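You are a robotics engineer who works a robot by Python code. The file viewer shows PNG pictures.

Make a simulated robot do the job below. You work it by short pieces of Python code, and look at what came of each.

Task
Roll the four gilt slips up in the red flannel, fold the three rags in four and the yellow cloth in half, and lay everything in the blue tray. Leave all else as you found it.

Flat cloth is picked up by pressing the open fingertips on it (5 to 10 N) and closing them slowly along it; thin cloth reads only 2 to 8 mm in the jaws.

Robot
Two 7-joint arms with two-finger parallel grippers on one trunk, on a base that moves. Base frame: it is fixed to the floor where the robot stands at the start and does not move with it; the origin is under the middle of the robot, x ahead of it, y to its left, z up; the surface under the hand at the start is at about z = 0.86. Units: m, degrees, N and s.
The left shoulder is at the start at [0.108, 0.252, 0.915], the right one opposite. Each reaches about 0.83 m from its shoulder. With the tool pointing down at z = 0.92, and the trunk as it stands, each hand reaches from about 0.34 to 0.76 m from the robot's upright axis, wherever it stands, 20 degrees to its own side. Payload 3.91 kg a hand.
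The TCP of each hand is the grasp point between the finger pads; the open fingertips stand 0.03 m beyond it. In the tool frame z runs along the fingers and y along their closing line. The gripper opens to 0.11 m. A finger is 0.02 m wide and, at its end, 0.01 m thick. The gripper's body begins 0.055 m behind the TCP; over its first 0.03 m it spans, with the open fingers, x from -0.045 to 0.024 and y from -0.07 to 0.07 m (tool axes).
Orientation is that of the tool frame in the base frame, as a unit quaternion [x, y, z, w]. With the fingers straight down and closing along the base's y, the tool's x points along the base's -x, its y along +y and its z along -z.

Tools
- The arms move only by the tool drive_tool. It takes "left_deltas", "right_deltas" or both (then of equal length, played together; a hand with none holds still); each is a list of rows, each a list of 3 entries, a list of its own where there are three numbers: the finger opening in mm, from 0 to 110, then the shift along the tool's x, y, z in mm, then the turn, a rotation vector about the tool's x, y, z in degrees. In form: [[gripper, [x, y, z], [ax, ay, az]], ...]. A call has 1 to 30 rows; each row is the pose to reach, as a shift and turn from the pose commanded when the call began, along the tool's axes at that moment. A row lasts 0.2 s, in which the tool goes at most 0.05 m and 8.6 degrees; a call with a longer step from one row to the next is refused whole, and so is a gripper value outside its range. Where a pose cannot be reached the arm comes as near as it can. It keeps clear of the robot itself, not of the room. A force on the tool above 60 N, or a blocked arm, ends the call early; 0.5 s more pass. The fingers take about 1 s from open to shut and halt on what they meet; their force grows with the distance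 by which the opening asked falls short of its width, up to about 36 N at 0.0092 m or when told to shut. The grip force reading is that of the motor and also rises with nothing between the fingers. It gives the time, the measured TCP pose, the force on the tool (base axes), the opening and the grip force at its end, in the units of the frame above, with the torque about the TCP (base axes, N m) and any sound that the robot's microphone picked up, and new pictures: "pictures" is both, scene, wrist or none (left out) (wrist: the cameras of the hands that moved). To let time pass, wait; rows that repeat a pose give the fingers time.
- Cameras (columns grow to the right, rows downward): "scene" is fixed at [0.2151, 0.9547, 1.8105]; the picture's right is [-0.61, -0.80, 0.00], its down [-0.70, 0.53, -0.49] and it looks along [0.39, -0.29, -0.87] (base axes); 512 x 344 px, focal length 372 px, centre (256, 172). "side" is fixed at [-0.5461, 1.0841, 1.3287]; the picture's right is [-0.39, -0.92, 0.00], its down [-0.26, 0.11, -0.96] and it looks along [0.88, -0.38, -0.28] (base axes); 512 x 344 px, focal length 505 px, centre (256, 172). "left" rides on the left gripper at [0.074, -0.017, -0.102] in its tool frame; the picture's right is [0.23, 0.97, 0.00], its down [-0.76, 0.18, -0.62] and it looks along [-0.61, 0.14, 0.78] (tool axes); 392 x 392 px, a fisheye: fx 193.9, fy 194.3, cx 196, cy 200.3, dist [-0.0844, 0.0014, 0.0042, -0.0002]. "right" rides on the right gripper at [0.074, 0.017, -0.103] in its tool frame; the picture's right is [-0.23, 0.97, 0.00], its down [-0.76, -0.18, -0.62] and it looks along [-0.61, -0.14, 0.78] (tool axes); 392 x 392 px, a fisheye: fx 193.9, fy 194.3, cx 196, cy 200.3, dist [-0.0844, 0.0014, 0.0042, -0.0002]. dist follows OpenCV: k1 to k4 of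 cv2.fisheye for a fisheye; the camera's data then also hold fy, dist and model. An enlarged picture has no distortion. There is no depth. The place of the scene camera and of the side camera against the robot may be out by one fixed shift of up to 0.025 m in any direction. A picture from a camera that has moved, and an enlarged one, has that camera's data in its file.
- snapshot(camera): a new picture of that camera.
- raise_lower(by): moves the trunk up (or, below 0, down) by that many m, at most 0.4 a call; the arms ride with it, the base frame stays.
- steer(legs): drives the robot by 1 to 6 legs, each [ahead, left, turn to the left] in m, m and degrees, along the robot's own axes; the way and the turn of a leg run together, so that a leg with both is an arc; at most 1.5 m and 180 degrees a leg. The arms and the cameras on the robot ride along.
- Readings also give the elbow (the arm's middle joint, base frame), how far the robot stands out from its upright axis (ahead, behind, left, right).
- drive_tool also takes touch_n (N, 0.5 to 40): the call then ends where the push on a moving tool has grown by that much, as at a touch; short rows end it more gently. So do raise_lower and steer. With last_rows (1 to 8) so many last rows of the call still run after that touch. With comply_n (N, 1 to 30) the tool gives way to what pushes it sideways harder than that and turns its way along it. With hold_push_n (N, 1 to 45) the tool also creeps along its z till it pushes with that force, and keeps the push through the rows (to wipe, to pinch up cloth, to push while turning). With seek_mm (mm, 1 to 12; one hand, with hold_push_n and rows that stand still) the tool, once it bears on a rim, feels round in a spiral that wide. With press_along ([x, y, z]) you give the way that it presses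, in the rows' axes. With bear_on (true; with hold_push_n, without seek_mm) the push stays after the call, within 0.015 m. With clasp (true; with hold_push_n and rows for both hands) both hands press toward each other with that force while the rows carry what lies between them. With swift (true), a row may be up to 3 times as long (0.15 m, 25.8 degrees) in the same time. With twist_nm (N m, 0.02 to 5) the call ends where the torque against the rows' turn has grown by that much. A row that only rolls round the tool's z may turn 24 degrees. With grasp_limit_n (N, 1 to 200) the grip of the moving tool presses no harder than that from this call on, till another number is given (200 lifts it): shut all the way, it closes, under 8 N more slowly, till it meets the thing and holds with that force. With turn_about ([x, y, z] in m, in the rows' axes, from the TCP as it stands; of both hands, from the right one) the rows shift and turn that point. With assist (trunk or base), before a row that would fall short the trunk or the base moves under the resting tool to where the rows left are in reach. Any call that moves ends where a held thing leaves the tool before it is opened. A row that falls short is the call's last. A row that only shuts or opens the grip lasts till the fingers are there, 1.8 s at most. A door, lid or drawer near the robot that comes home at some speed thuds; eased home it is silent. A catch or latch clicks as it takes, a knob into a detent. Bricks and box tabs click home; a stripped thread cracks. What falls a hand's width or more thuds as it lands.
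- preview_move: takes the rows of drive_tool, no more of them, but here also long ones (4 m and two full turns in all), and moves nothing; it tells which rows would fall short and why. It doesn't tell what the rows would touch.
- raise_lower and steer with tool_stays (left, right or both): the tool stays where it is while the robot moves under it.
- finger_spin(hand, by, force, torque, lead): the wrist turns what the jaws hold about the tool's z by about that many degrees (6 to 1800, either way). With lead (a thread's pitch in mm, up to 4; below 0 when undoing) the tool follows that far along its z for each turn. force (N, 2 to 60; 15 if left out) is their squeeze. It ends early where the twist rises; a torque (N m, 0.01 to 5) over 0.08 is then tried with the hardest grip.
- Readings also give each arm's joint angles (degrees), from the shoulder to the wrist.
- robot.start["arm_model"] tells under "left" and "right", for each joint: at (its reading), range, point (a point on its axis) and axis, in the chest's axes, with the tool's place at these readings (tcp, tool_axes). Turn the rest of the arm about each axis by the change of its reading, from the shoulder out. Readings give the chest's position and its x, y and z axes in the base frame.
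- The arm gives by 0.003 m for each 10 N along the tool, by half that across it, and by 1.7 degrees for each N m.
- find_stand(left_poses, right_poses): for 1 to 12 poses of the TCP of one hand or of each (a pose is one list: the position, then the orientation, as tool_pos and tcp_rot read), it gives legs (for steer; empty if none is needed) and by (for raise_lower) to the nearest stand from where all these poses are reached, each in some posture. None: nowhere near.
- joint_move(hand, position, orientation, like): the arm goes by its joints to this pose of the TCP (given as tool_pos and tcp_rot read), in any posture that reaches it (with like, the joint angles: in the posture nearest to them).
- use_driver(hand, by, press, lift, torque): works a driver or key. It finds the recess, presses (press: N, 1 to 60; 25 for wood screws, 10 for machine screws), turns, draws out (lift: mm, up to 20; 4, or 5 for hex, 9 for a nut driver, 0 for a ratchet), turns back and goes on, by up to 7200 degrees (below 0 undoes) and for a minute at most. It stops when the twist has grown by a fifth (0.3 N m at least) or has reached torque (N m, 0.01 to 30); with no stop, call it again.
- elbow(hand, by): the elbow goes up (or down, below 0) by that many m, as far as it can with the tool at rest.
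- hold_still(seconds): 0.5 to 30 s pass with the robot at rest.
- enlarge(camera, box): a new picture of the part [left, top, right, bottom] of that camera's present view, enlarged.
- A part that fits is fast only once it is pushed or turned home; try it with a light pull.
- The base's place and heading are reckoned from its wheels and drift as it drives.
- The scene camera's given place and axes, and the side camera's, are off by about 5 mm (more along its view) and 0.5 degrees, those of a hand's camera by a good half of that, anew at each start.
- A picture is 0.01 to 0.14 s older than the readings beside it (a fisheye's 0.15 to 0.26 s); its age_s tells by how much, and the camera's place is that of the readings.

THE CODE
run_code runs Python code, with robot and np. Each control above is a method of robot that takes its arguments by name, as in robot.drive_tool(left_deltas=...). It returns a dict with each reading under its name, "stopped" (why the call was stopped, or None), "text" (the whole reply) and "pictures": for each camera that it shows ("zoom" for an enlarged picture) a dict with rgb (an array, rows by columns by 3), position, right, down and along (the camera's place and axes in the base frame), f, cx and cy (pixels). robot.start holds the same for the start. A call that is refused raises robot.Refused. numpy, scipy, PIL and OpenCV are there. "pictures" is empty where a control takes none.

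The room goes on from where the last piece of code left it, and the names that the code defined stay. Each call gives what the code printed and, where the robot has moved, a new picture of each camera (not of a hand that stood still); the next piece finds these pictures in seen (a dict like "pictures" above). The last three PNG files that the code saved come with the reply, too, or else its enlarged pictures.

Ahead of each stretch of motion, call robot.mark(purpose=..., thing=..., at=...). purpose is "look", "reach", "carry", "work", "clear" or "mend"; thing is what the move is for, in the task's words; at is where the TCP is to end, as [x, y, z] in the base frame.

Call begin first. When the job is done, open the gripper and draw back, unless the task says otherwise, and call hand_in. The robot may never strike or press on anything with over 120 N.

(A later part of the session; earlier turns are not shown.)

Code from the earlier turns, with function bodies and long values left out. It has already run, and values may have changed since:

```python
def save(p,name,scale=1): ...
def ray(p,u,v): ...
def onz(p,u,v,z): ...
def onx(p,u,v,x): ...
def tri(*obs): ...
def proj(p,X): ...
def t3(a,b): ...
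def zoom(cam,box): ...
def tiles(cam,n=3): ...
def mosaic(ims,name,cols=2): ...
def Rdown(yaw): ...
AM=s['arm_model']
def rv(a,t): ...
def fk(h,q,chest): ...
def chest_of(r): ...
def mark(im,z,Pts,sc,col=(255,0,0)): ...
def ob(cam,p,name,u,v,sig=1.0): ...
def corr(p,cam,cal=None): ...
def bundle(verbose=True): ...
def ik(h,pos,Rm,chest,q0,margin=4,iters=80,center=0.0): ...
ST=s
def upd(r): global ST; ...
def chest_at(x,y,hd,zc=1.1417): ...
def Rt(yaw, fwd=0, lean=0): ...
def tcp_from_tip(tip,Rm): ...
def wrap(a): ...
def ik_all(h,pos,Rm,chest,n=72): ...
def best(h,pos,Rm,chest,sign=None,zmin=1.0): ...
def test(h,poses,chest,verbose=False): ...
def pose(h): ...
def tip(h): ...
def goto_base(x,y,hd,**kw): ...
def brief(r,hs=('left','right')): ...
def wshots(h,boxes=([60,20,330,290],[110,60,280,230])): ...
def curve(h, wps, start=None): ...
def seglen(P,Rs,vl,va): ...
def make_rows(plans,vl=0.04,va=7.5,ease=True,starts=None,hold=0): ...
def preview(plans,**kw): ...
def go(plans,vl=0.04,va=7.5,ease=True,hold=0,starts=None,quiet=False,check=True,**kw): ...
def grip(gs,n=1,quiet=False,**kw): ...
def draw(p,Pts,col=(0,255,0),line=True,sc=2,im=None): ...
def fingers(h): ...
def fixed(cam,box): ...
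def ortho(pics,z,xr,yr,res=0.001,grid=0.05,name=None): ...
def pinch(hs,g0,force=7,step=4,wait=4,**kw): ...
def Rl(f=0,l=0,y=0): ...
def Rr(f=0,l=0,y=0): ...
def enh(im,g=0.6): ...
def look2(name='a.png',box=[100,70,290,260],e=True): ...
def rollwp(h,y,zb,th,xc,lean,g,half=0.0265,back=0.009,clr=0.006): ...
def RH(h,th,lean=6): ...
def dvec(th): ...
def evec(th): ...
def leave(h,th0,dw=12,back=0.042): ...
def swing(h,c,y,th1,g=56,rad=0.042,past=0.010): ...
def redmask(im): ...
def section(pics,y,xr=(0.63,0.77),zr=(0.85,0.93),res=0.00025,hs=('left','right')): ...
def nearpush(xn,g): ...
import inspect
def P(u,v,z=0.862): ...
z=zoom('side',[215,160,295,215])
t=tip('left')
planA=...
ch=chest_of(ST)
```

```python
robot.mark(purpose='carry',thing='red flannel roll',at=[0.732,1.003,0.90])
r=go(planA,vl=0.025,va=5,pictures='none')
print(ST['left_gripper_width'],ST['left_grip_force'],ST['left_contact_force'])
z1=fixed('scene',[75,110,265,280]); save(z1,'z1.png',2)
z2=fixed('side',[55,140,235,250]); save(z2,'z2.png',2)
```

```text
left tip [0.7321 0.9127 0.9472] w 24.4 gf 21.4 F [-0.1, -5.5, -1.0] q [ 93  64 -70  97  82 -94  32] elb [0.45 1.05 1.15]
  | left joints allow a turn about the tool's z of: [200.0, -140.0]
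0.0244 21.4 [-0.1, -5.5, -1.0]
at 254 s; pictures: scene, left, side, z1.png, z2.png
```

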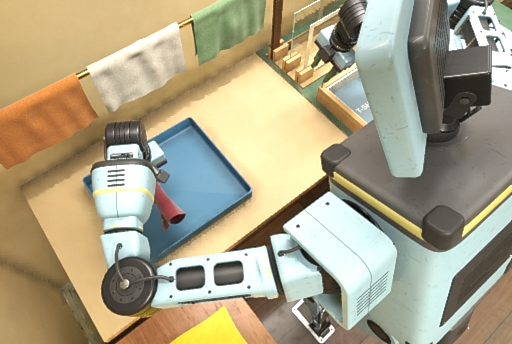

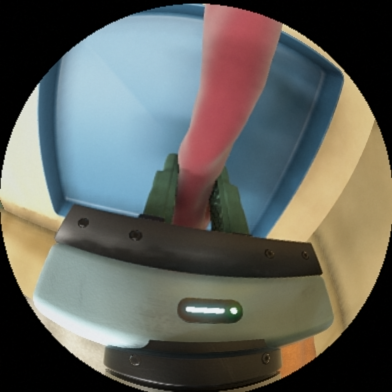

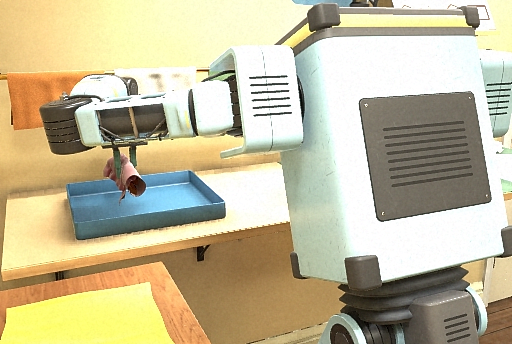

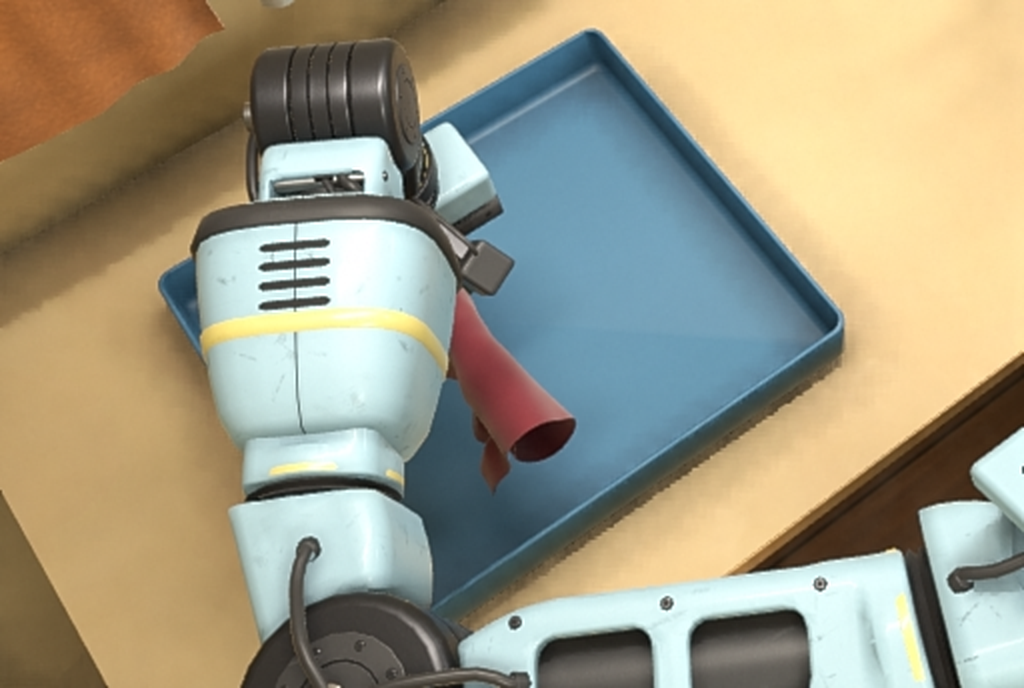

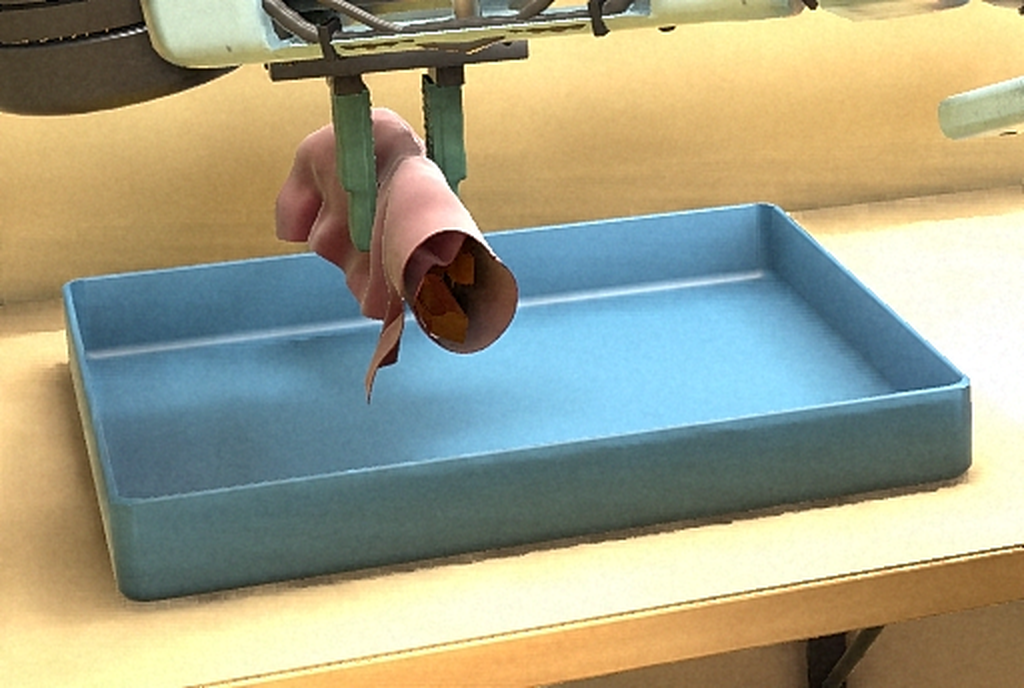

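```python
print(tri((z1,493/2,493/2),(z2,368/2,403/2)))
print(tri((z1,543/2,441/2),(z2,463/2,292/2)))
for uv,uw in [((843,320),(968,378)),((590,30),(765,205)),((161,283),(66,283))]:
    print(tri((z1,uv[0]/2,uv[1]/2),(z2,uw[0]/2,uw[1]/2)))
z3=fixed('side',[95,148,155,208]); save(z3,'z3.png',2)
```

```text
(array([0.6111, 0.9546, 0.9167]), [0.0001, 0.0001])
(array([0.6014, 0.9147, 0.9625]), [0.0001, 0.0001])
(array([0.5801, 0.7043, 0.903 ]), [0.0001, 0.0001])
(array([0.8907, 0.7074, 0.8989]), [0.0006, 0.0006])
(array([0.8846, 1.0567, 0.9007]), [0.0003, 0.0003])
at 259 s; pictures: z3.png
```

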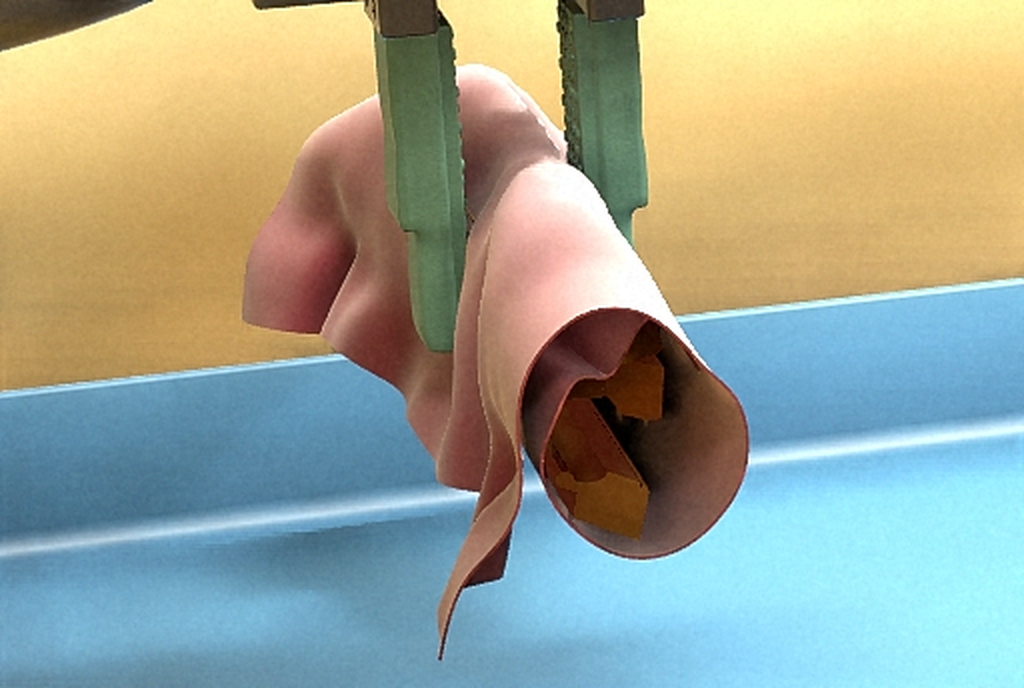

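```python
planB={'left':[(np.array([0.731,0.913,0.922]),Rt(0,0,16),0),(np.array([0.731,0.918,0.894]),Rt(0,0,30),0),(np.array([0.731,0.95,0.884]),Rt(0,0,34),0),(np.array([0.731,0.985,0.877]),Rt(0,0,35),0)]}
r=go(planB,vl=0.008,va=4,pictures='none')
print(ST['left_gripper_width'],ST['left_grip_force'],ST['left_contact_force'])
z1=fixed('scene',[75,110,265,280]); save(z1,'z1.png',2)
z2=fixed('side',[55,150,165,230]); save(z2,'z2.png',2)
```

```text
left tip [0.7306 0.9865 0.8775] w 24.4 gf 21.1 F [0.8, -4.4, -0.2] q [ 79  64 -63  61 114 -86 -10] elb [0.44 1.05 1.11]
  | left joints allow a turn about the tool's z of: [160.0, -180.0]
0.0244 21.1 [0.8, -4.4, -0.2]
at 268 s; pictures: scene, left, side, z1.png, z2.png
```

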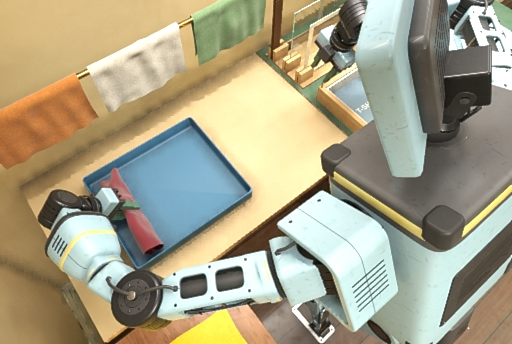

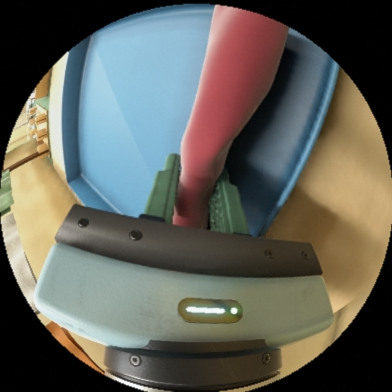

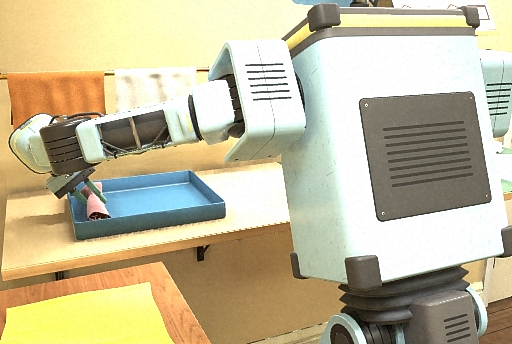

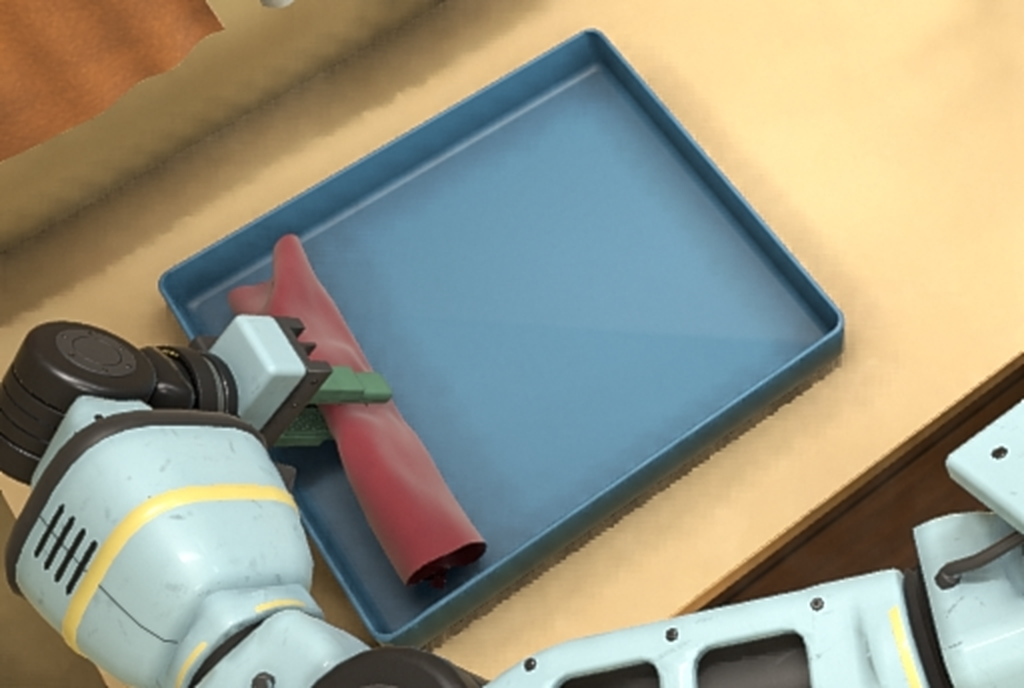

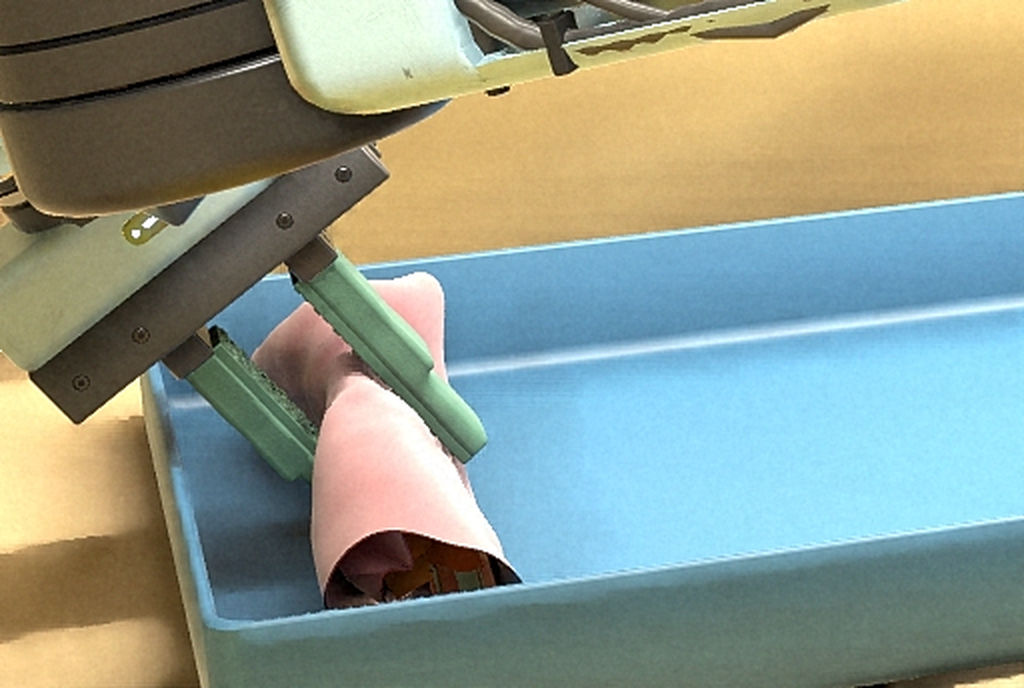

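```python
robot.mark(purpose='clear',thing='red flannel roll',at=[0.73,1.0,1.02])
t=tip('left'); R35=Rt(0,0,35)
ax=np.array([0,np.sin(np.radians(35)),np.cos(np.radians(35))]); up=np.array([0,-np.cos(np.radians(35)),np.sin(np.radians(35))])
r=go({'left':[(t+up*0.008-np.array([0,0,0.001]),R35,44)]},vl=0.002,ease=False,pictures='none',quiet=True)
t2=tip('left')
r=go({'left':[(t2+ax*0.03,R35,46),(t2+ax*0.06+np.array([0,0,0.004]),Rt(0,0,32),46),(np.array([0.728,0.985,0.985]),Rt(-10,5,15),46)]},vl=0.012,va=5,pictures='none',grasp_limit_n=200)
z1=fixed('scene',[75,110,265,280]); save(z1,'z1.png',2)
z2=fixed('side',[55,150,165,230]); save(z2,'z2.png',2)
```

```text
left tip [0.7277 0.9854 0.9854] w 46.6 gf 0.0 F [0.5, 0.1, 0.3] q [ 91  74 -63  87  98 -89   2] elb [0.4  1.07 1.16]
  | left joints allow a turn about the tool's z of: [170.0, -170.0]
at 272 s; pictures: scene, left, side, z1.png, z2.png
```

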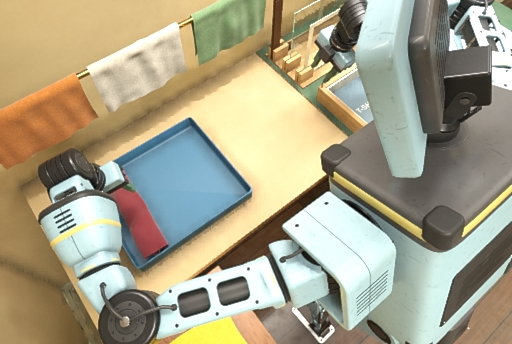

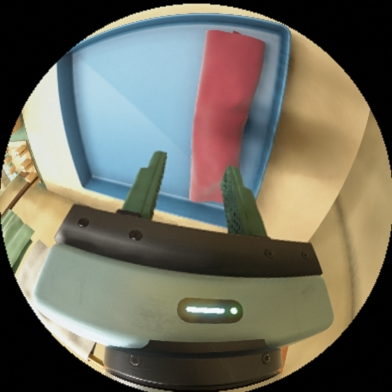

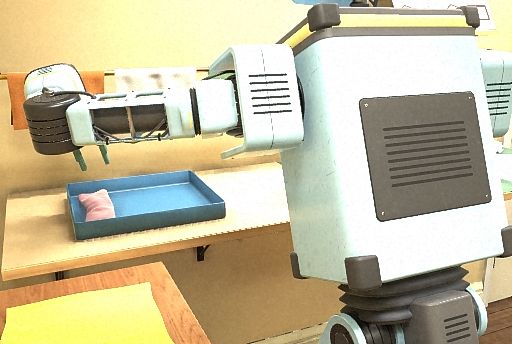

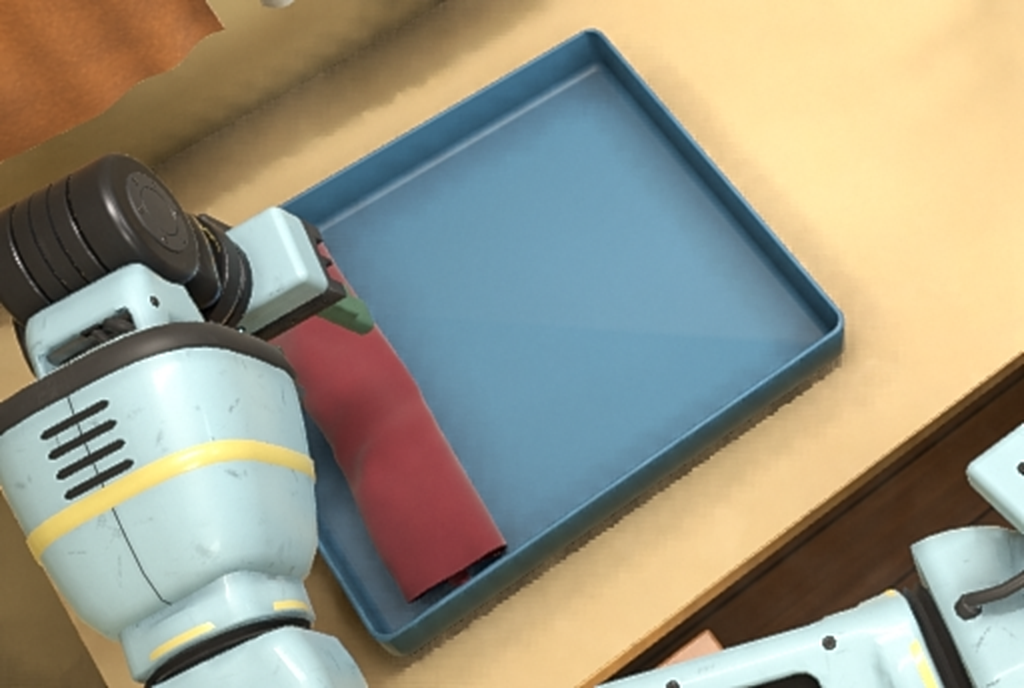

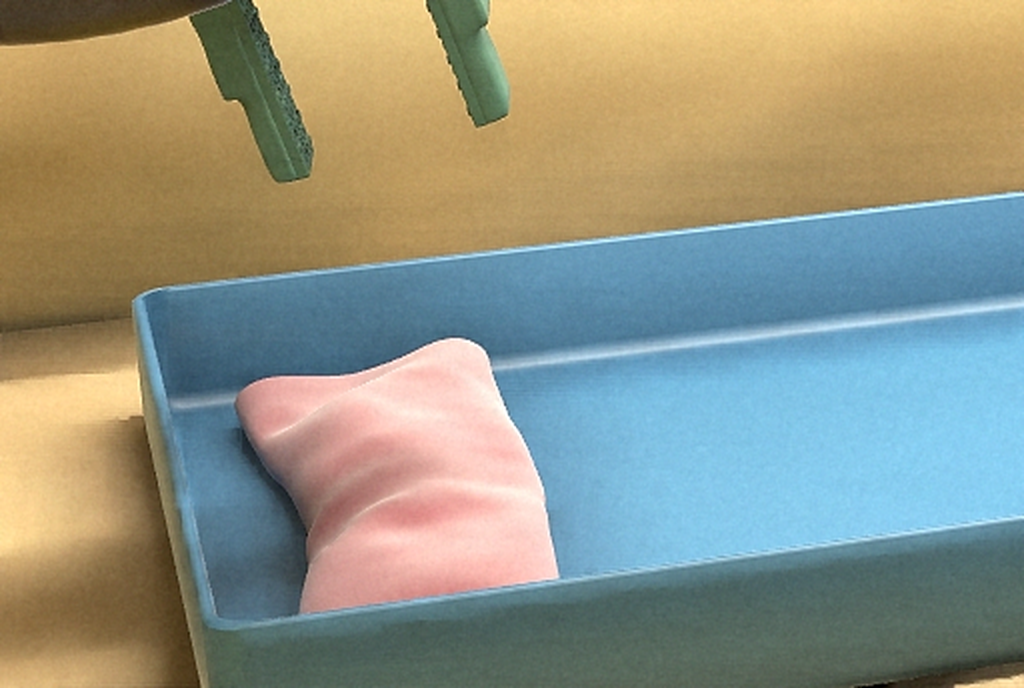

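```python
pl=list(robot.snapshot(camera='left')['pictures'].values())[0]
o=ortho([pl],0.87,(0.55,0.92),(0.68,1.09),0.0005,0.02,'o.png')
z3=fixed('scene',[165,0,285,85]); save(z3,'z3.png',2)
z4=fixed('scene',[0,10,200,180]); save(z4,'z4.png',2)
```

```text
at 272 s; pictures: o.png, z3.png, z4.png
```

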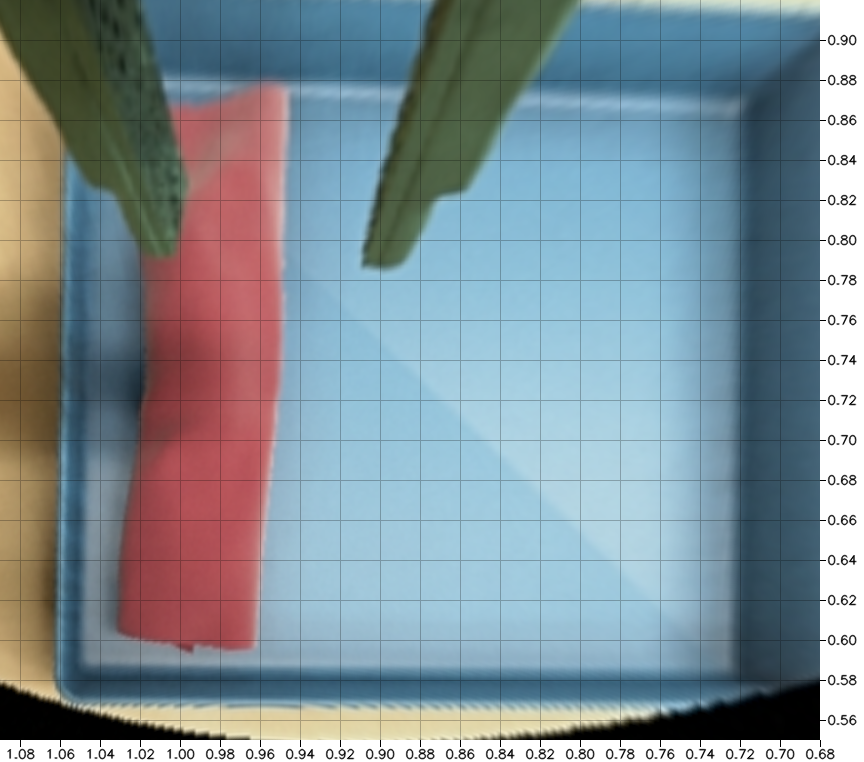

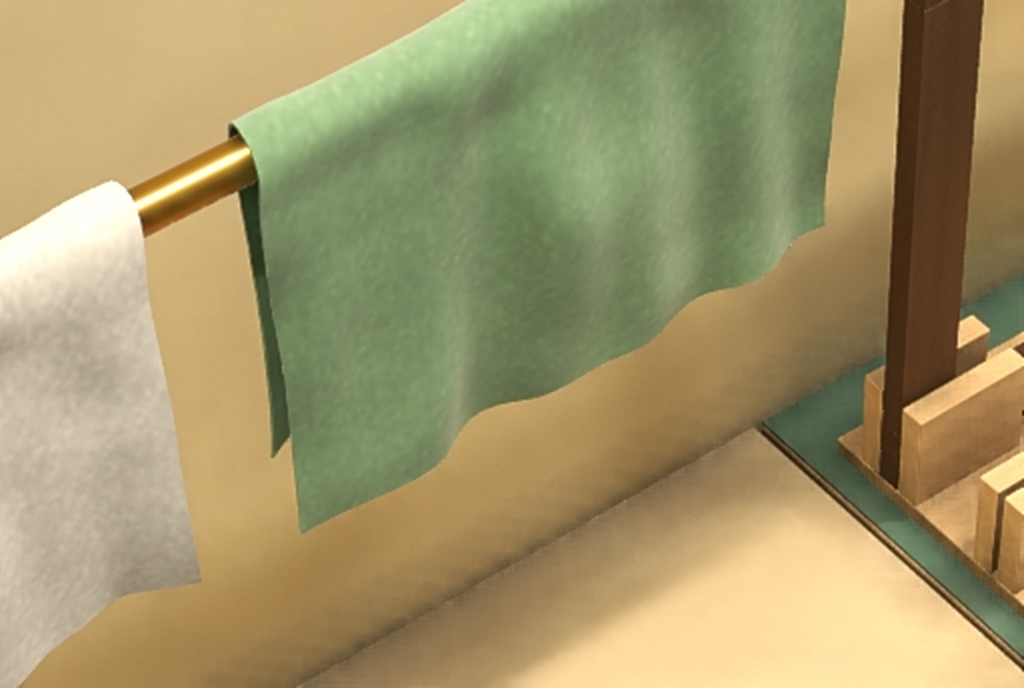

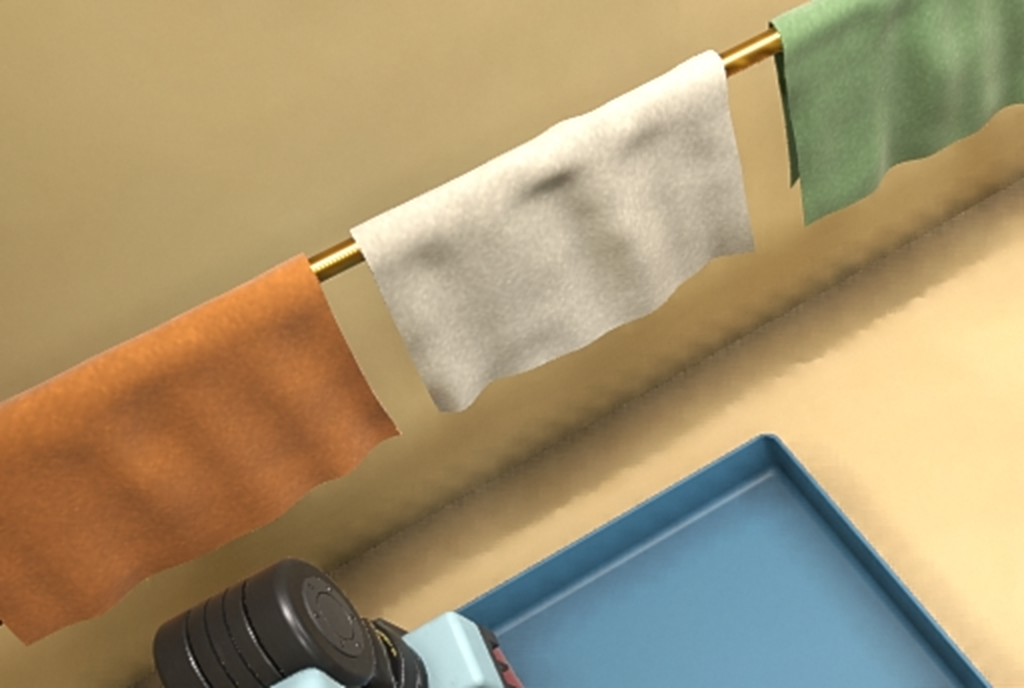

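```python
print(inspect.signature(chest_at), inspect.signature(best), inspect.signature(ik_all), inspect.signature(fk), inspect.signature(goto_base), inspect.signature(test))
print(ST['chest position'],ST['chest axes'])
print(AM.keys() if isinstance(AM,dict) else type(AM))
for j in AM['left']['joints'] if 'joints' in AM['left'] else []: print(j)
def T2(h,poses,ch):
    return test(h,poses,ch,False)
for zc in [1.195,1.26]:
  for tilt in [30,45,60]:
    ch=chest_at(0.2416,0.509,0,zc)
    print('green',zc,tilt); T2('left',[('l',np.array([0.93,0.605,1.19]),Rl(tilt,0)),('up',np.array([0.88,0.605,1.25]),Rl(tilt,0))],ch); T2('right',[('r',np.array([0.93,0.405,1.19]),Rr(tilt,0)),('up',np.array([0.88,0.405,1.25]),Rr(tilt,0))],ch)
```

```text
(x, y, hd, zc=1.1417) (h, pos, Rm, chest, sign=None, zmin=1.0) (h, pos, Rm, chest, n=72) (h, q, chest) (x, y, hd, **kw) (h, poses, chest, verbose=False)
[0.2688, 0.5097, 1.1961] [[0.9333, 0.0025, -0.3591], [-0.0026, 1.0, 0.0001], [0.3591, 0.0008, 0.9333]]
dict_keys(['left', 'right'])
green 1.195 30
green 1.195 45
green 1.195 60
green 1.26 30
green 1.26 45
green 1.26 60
at 272 s; pictures: none, as the robot has not moved
```

```python
print(AM['left'])
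for zc in [1.195,1.26]:
  for tilt in [30,45,60]:
    ch=chest_at(0.2416,0.509,0,zc)
    print('green',zc,tilt, T2('left',[('l',np.array([0.93,0.605,1.19]),Rl(tilt,0)),('up',np.array([0.88,0.605,1.25]),Rl(tilt,0))],ch),'|', T2('right',[('r',np.array([0.93,0.405,1.19]),Rr(tilt,0)),('up',np.array([0.88,0.405,1.25]),Rr(tilt,0))],ch))
ch=chest_at(0.2416,0.509,0,1.195)
print(best('left',tcp_from_tip(np.array([0.93,0.605,1.19]),Rl(45,0)),Rl(45,0),ch,-1))
q=np.array(ST['left_joint angles']); print(fk('left',q,chest_of(ST)))
```

```text
{'at': array([ 52.34, 130.32,   7.74, 104.76, 134.51, -97.89,  16.73]), 'range': array([[ -66.,  170.],
       [ -23.,  147.],
       [-147.,  147.],
       [   2.,  144.],
       [-164.,  164.],
       [-115.,  115.],
       [-172.,  172.]]), 'point': array([[ 0.02  ,  0.182 ,  0.    ],
       [ 0.02  ,  0.252 ,  0.    ],
       [-0.0311,  0.3281,  0.0395],
       [-0.1347,  0.5031,  0.157 ],
       [-0.0829,  0.4972,  0.2456],
       [ 0.0502,  0.439 ,  0.3956],
       [ 0.0856,  0.4387,  0.3536]]), 'axis': array([[ 0.    , -1.    ,  0.    ],
       [ 0.611 ,  0.    ,  0.7916],
       [ 0.5122, -0.7624, -0.3954],
       [ 0.6804,  0.6412, -0.355 ],
       [-0.6374,  0.2785, -0.7185],
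       [-0.2189, -0.9594, -0.1778],
       [-0.6443,  0.0053,  0.7647]]), 'slides': [False, False, False, False, False, False, False], 'tcp': array([0.1726, 0.438 , 0.2503]), 'tool_axes': array([[-0.7647, -0.0062, -0.6443],
       [-0.0013,  1.    , -0.0081],
       [ 0.6443, -0.0053, -0.7647]])}
green 1.195 30 l:33/33 up:26/26 | r:32/32 up:25/25
green 1.195 45 l:36/26 up:29/21 | r:36/26 up:29/21
green 1.195 60 l:39/18 up:32/19 | r:40/19 up:32/19
green 1.26 30 l:37/32 up:34/26 | r:38/32 up:34/26
green 1.26 45 l:44/26 up:37/21 | r:45/27 up:38/21
green 1.26 60 l:46/14 up:38/16 | r:46/14 up:39/16
(array([133.3805,  21.3058, -91.6736,  80.6912,  67.7759, -75.793 , -27.4566]), np.float64(36.61947067075852), array([0.5997, 0.854 , 1.293 ]))
(array([0.7254, 0.9932, 1.0144]), array([[-0.977 ,  0.1938,  0.0887],
       [ 0.1655,  0.9521, -0.2572],
       [-0.1344, -0.2368, -0.9622]]), array([[0.287 , 0.6918, 1.1889],
       [0.2868, 0.7618, 1.1889],
       [0.3133, 0.8575, 1.1794],
       [0.4037, 1.0735, 1.1611],
       [0.5056, 1.0833, 1.1706],
       [0.7085, 1.0421, 1.1972],
       [0.7134, 1.0279, 1.1444]]), array([[ 0.0026, -1.    , -0.0001],
       [ 0.3379,  0.0008,  0.9412],
       [-0.2648, -0.9595,  0.0958],
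       [ 0.104 , -0.1272, -0.9864],
       [-0.972 ,  0.1972, -0.1279],
       [-0.2228, -0.9467,  0.2326],
       [-0.0887,  0.2572,  0.9622]]))
at 272 s; pictures: none, as the robot has not moved
```

```python
def segd(p0,p1,q0,q1,n=12):
    a=np.linspace(0,1,n)[:,None]
    P=p0+(p1-p0)*a; Q=q0+(q1-q0)*a
    return np.min(np.linalg.norm(P[:,None]-Q[None],axis=2))
def caps(h,q,ch):
    tcp,Rm,pts,ax=fk(h,q,ch)
    z=Rm[:,2]
    return [(pts[1],pts[3],0.055),(pts[3],pts[5],0.055),(pts[5],pts[6],0.05),(pts[6],tcp-0.10*z,0.04)]
def gap(ql,qr,ch):
    A_=caps('left',ql,ch); B_=caps('right',qr,ch)
    return min(segd(a[0],a[1],b[0],b[1])-a[2]-b[2] for a in A_ for b in B_)
def pair(tl,RL_,tr,RR_,ch,verbose=False):
    bl=best('left',tcp_from_tip(np.array(tl,float),RL_),RL_,ch,-1)
    br=best('right',tcp_from_tip(np.array(tr,float),RR_),RR_,ch,-1)
    if bl is None or br is None: return 'L%s R%s'%('--' if bl is None else int(bl[1]),'--' if br is None else int(br[1]))
    s='L%d R%d g%d'%(bl[1],br[1],1000*gap(bl[0],br[0],ch))
    if verbose: s+=' %s %s %s %s'%(bl[0].round(),bl[2].round(2),br[0].round(),br[2].round(2))
    return s
def FB(x,y,z,lean=0,sep=0.115,fn=9,ff=-7):
    return ([x-sep/2,y,z],Rt(0,fn,lean),[x+sep/2,y,z],Rt(180,ff,lean))
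for b in [(0.2416,0.509,0),(0.2,0.509,0),(0.2,0.45,15),(0.22,0.55,15),(0.25,0.58,15),(0.28,0.6,15),(0.28,0.6,30),(0.26,0.58,35)]:
    ch=chest_at(*b,1.195)
    print(b,'bench',pair(*FB(0.69,0.52,0.858),ch),'|hi',pair(*FB(0.69,0.55,1.05),ch),'|front',pair(*FB(0.66,0.83,0.87,-25),ch),'|back',pair(*FB(0.805,0.83,0.87,-25),ch),'|back hi',pair(*FB(0.805,0.94,0.99,0),ch))
```

```text
Traceback (most recent call last):
  File "code96", line 16, in pair
    s='L%d R%d g%d'%(bl[1],br[1],1000*gap(bl[0],br[0],ch))
                                      ~~~^^^^^^^^^^^^^^^^
  File "code96", line 10, in gap
    A_=caps('left',ql,ch); B_=caps('right',qr,ch)
                              ~~~~^^^^^^^^^^^^^^^
  File "code96", line 6, in caps
    tcp,Rm,pts,ax=fk(h,q,ch)
                  ~~^^^^^^^^
  File "code5", line 11, in fk
    dq=np.radians(np.array(q)-m['at'])
                  ~~~~~~~~~~~^~~~~~~~
TypeError: unsupported operand type(s) for -: 'NoneType' and 'float'
at 272 s; pictures: none, as the robot has not moved
```

```python
def pair(tl,RL_,tr,RR_,ch,verbose=False):
    bl=best('left',tcp_from_tip(np.array(tl,float),RL_),RL_,ch,-1)
    br=best('right',tcp_from_tip(np.array(tr,float),RR_),RR_,ch,-1)
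    nl=bl is None or bl[0] is None; nr=br is None or br[0] is None
    if nl or nr: return 'L%s R%s'%('--' if nl else int(bl[1]),'--' if nr else int(br[1]))
    s='L%d R%d g%d'%(bl[1],br[1],1000*gap(bl[0],br[0],ch))
    if verbose: s+=' %s %s %s %s'%(bl[0].round(),bl[2].round(2),br[0].round(),br[2].round(2))
    return s
for b in [(0.2416,0.509,0),(0.2,0.509,0),(0.2,0.45,15),(0.22,0.55,15),(0.25,0.58,15),(0.28,0.6,15),(0.28,0.6,30),(0.26,0.58,35)]:
    ch=chest_at(*b,1.195)
    print(b,'bench',pair(*FB(0.69,0.52,0.858),ch),'|hi',pair(*FB(0.69,0.55,1.05),ch),'|front',pair(*FB(0.66,0.83,0.87,-25),ch),'|back',pair(*FB(0.805,0.83,0.87,-25),ch),'|back hi',pair(*FB(0.805,0.94,0.99,0),ch))
```

```text
(0.2416, 0.509, 0) bench L30 R28 g44 |hi L24 R23 g41 |front L8 R-- |back L29 R-- |back hi L35 R--
(0.2, 0.509, 0) bench L37 R23 g27 |hi L32 R18 g26 |front L16 R-- |back L30 R-- |back hi L35 R--
(0.2, 0.45, 15) bench L31 R37 g52 |hi L34 R30 g45 |front L29 R-- |back L34 R-- |back hi L39 R--
(0.22, 0.55, 15) bench L16 R39 g54 |hi L21 R31 g51 |front L26 R20 g50 |back L31 R-- |back hi L38 R--
(0.25, 0.58, 15) bench L11 R39 g58 |hi L16 R30 g55 |front L23 R27 g56 |back L29 R-- |back hi L40 R--
(0.28, 0.6, 15) bench L9 R34 g60 |hi L13 R29 g60 |front L18 R32 g56 |back L30 R20 g26 |back hi L39 R--
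(0.28, 0.6, 30) bench L-4 R20 g60 |hi L0 R21 g60 |front L25 R42 g56 |back L18 R50 g49 |back hi L41 R--
(0.26, 0.58, 35) bench L-6 R21 g60 |hi L-2 R22 g60 |front L24 R43 g56 |back L11 R53 g48 |back hi L32 R--
at 272 s; pictures: none, as the robot has not moved
```

```python
def AX(f): return np.array([np.sin(np.radians(f)),0,-np.cos(np.radians(f))])
def CX(f): return np.array([np.cos(np.radians(f)),0,np.sin(np.radians(f))])
RAIL=np.array([0.925,0,1.192])
def railp(y,s,f=40): return RAIL+np.array([0,y,0])+AX(f)*s
plan={'left':[(np.array([0.74,0.86,1.07]),Rt(-40,15,8),48),(np.array([0.80,0.68,1.21]),Rt(-80,32,0),50),(railp(0.603,-0.065),Rl(40,0),50)],
      'right':[(np.array([0.72,0.385,1.09]),Rr(20,-4),46),(np.array([0.80,0.405,1.21]),Rr(33,0),50),(railp(0.407,-0.065),Rr(40,0),50)]}
robot.mark(purpose='reach',thing='green rag',at=[float(v) for v in tcp_from_tip(railp(0.603,0.008),Rl(40,0))])
r=go(plan,vl=0.035,va=7,pictures='none')
pl=list(robot.snapshot(camera='left')['pictures'].values())[0]
pr=list(robot.snapshot(camera='right')['pictures'].values())[0]
save(pl,'l.png',2); save(pr,'r.png',2)
```

```text
left tip [0.884  0.6046 1.2432] w 49.6 gf 0.1 F [1.2, -0.7, 0.7] q [127  19 -74  79  66 -93 -34] elb [0.6  0.84 1.28]
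right tip [0.8824 0.4075 1.2421] w 48.8 gf 0.1 F [0.0, 0.7, 0.8] q [132  22 -82  81  72 -88 -32] elb [0.59 0.16 1.31]
  | left joints allow a turn about the tool's z of: [140.0, -230.0]
  | right joints allow a turn about the tool's z of: [220.0, -140.0]
at 276 s; pictures: scene, right, left, side, l.png, r.png
```

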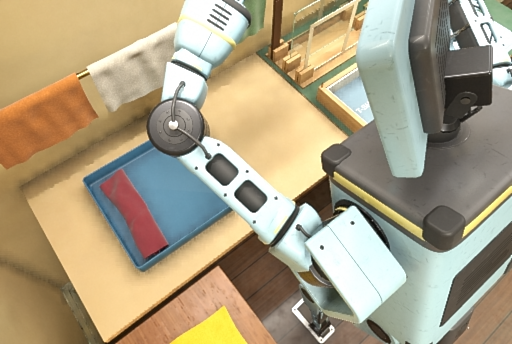

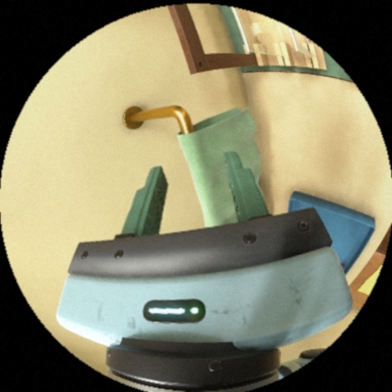

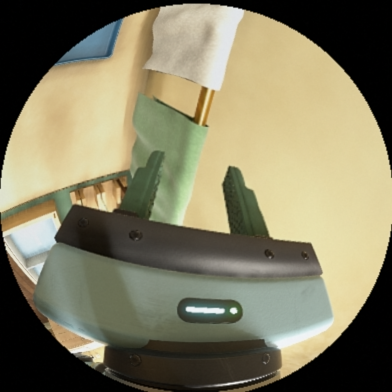

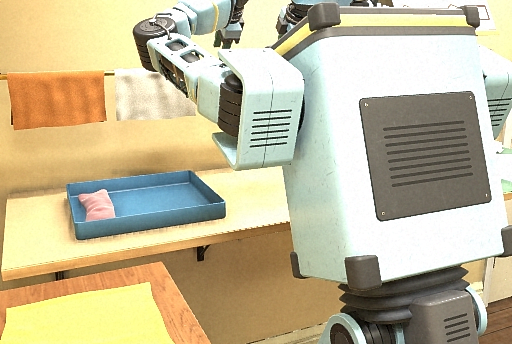

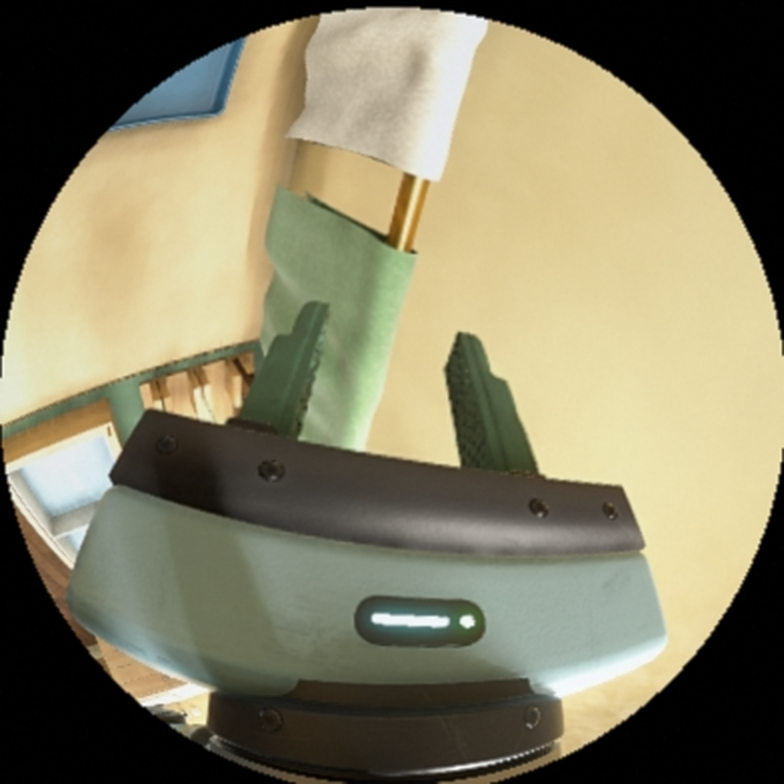

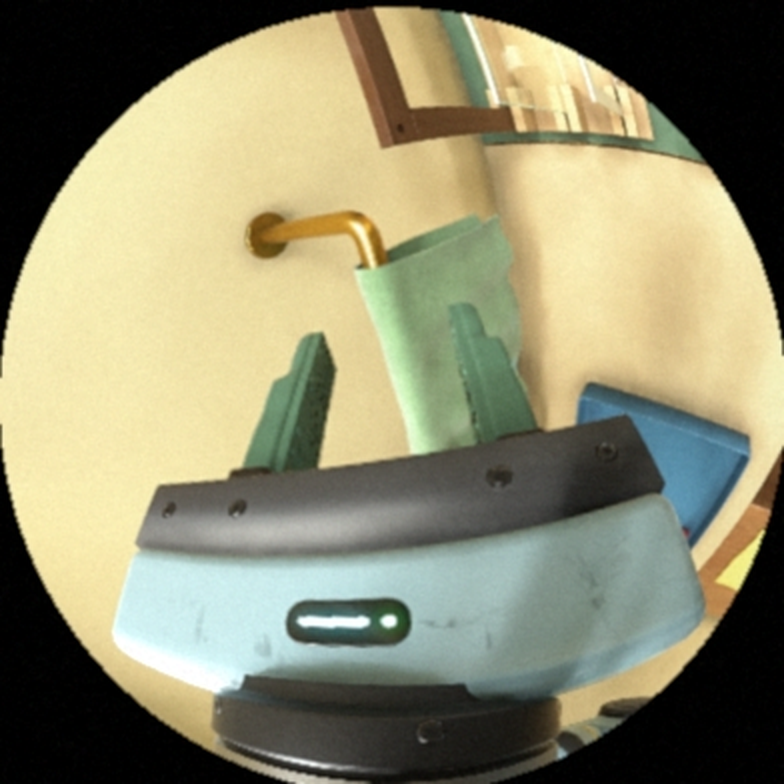

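```python
zl=zoom('left',[125,60,235,170]); zr=zoom('right',[160,80,270,190]); zs=fixed('side',[60,55,150,140])
save(zl,'l.png',2); save(zr,'r.png',2); save(zs,'z.png',2)
print(zl['rgb'].shape, zs['rgb'].shape)
```

```text
(392, 392, 3) (344, 512, 3)
at 276 s; pictures: l.png, r.png, z.png
```

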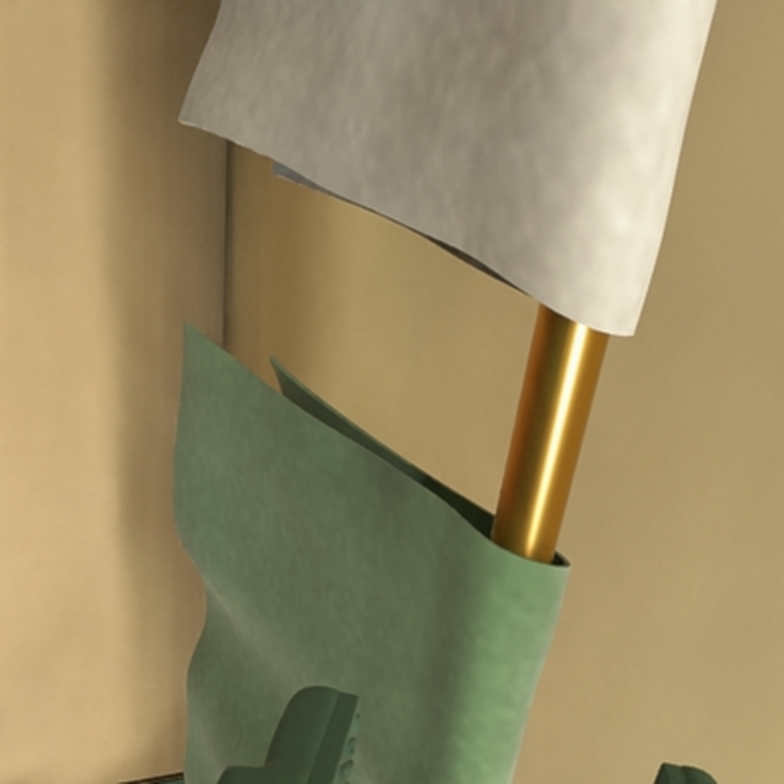

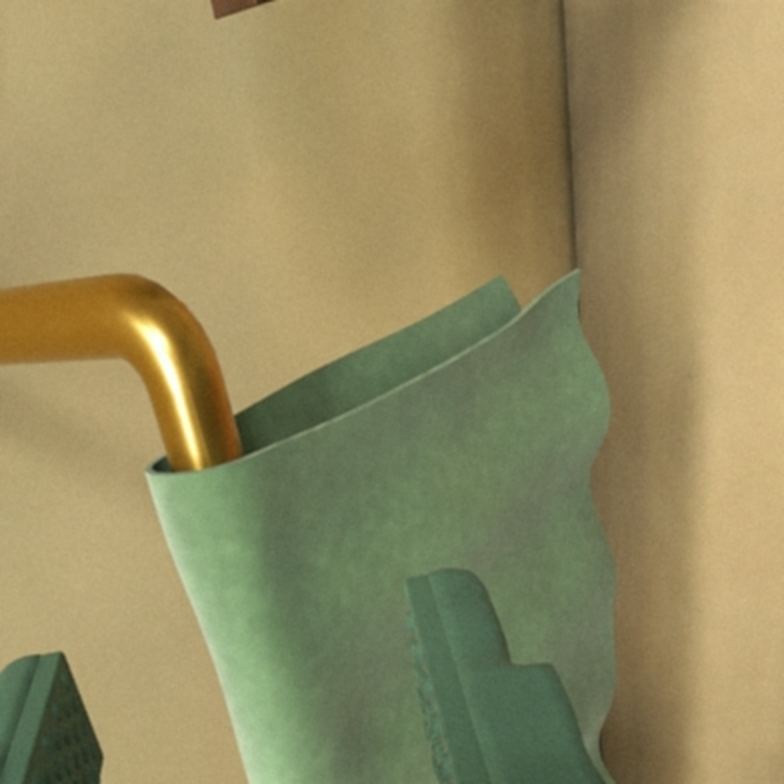

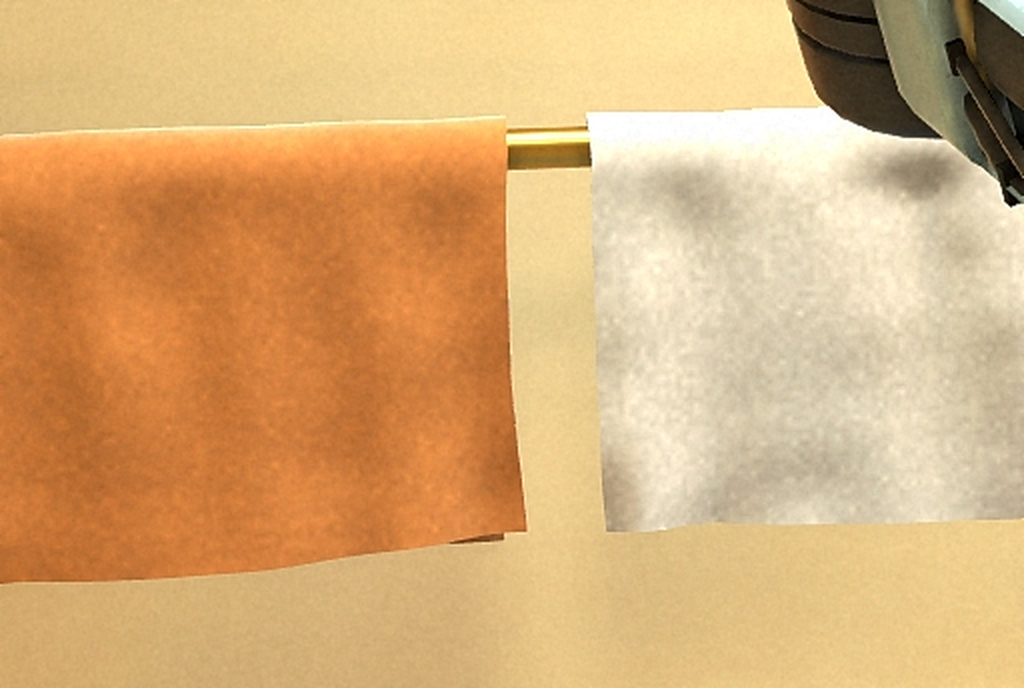

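```python
def rayd(p,u,v):
    a=onz(p,u,v,p['position'][2]-0.1); 
    o=np.array(p['position'],float); d=a-o
    # direct pinhole ray
    d=np.array(p['along'])+np.array(p['right'])*(u-p['cx'])/p['f']+np.array(p['down'])*(v-p['cy'])/p['f']
    return o,d/np.linalg.norm(d)
def xz(o1,d1,o2,d2):
    A=np.array([[d1[0],-d2[0]],[d1[2],-d2[2]]]); t=np.linalg.solve(A,np.array([o2[0]-o1[0],o2[2]-o1[2]]))
    return o1+d1*t[0]
sd=rayd(zs,548/2,148/2)
for nm,p,uv in [('L1',zl,(571/2,330/2)),('L2',zl,(527/2,535/2)),('R1',zr,(205/2,455/2)),('R2',zr,(188/2,400/2))]:
    print(nm,xz(*rayd(p,*uv),*sd).round(4))
print('scene',xz(*rayd(z3,195/2,188/2),*sd).round(4), xz(*rayd(z4,335/2,259/2),*sd).round(4))
# rail diameter
a=xz(*rayd(zl,516/2,430/2),*sd); b=xz(*rayd(zl,579/2,445/2),*sd); print(a,b)
print('top',onx(zs,500/2,117/2,0.925),onx(zs,548/2,128/2,0.925),onx(zs,548/2,168/2,0.925))
# green corners: left camera with the scene picture taken before
print('front-left',tri((zl,187/2,323/2),(z3,302/2,533/2)))
print('back-left',tri((zl,271/2,356/2),(z3,273/2,457/2)))
print('front-right',tri((zr,579/2,270/2),(z3,824/2,225/2)))
print('white front right',tri((zl,180/2,122/2),(z3,200/2,581/2)))
print('edges',onx(zl,530/2,560/2,0.918),onx(zr,205/2,470/2,0.918),onx(zl,585/2,325/2,0.918))
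for x in (0.92,0.925,0.93,0.935): print(x,onx(zr,501/2,277/2,x).round(4),onx(zl,275/2,177/2,x).round(4))
```

```text
L1 [0.9242 0.6642 1.1931]
L2 [0.9255 0.6273 1.193 ]
R1 [0.9331 0.3964 1.1923]
R2 [0.9339 0.386  1.1922]
scene [0.9208 0.6467 1.1934] [0.9177 0.9167 1.1937]
[0.9153 0.647  1.1939] [0.9349 0.645  1.1921]
top [0.925  0.9295 1.2039] [0.925  0.914  1.1997] [0.925  0.915  1.1863]
front-left (array([0.9184, 0.6326, 1.0453]), [0.0002, 0.0002])
back-left (array([0.9326, 0.6315, 1.0685]), [0.0001, 0.0001])
front-right (array([0.9216, 0.4025, 1.0571]), [0.0008, 0.0008])
white front right (array([0.9117, 0.6763, 1.0552]), [0.0001, 0.0001])
edges [0.918  0.626  1.2031] [0.918  0.3924 1.2075] [0.918  0.6662 1.2026]
0.92 [0.92   0.3923 1.1   ] [0.92   0.6717 1.0884]
0.925 [0.925  0.3945 1.0914] [0.925  0.6715 1.0792]
0.93 [0.93   0.3966 1.0828] [0.93   0.6712 1.07  ]
0.935 [0.935  0.3988 1.0742] [0.935  0.671  1.0608]
at 276 s; pictures: none, as the robot has not moved
```

```python
RL0=np.array([0.925,0,1.193]); RR0=np.array([0.9295,0,1.195])
def rp(h,y,s,f=40,c=0): return (RL0 if h=='left' else RR0)+np.array([0,y,0])+AX(f)*s+CX(f)*c
r=go({'left':[(rp('left',0.608,0.009),Rl(40,0),40)],'right':[(rp('right',0.410,0.009),Rr(40,0),40)]},vl=0.015,pictures='none')
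look2('a.png',[120,100,270,250],False)
```

```text
left tip [0.9314 0.6074 1.1862] w 40.7 gf 0.2 F [1.1, -0.9, 1.0] q [121  17 -76  73  61 -85 -37] elb [0.61 0.83 1.25]
right tip [0.9359 0.4095 1.1875] w 41.1 gf 0.0 F [0.4, 0.8, 1.0] q [126  18 -84  71  68 -81 -36] elb [0.6  0.18 1.27]
  | left joints allow a turn about the tool's z of: [140.0, -250.0]
  | right joints allow a turn about the tool's z of: [250.0, -140.0]
at 279 s; pictures: scene, right, left, side, a.png
```

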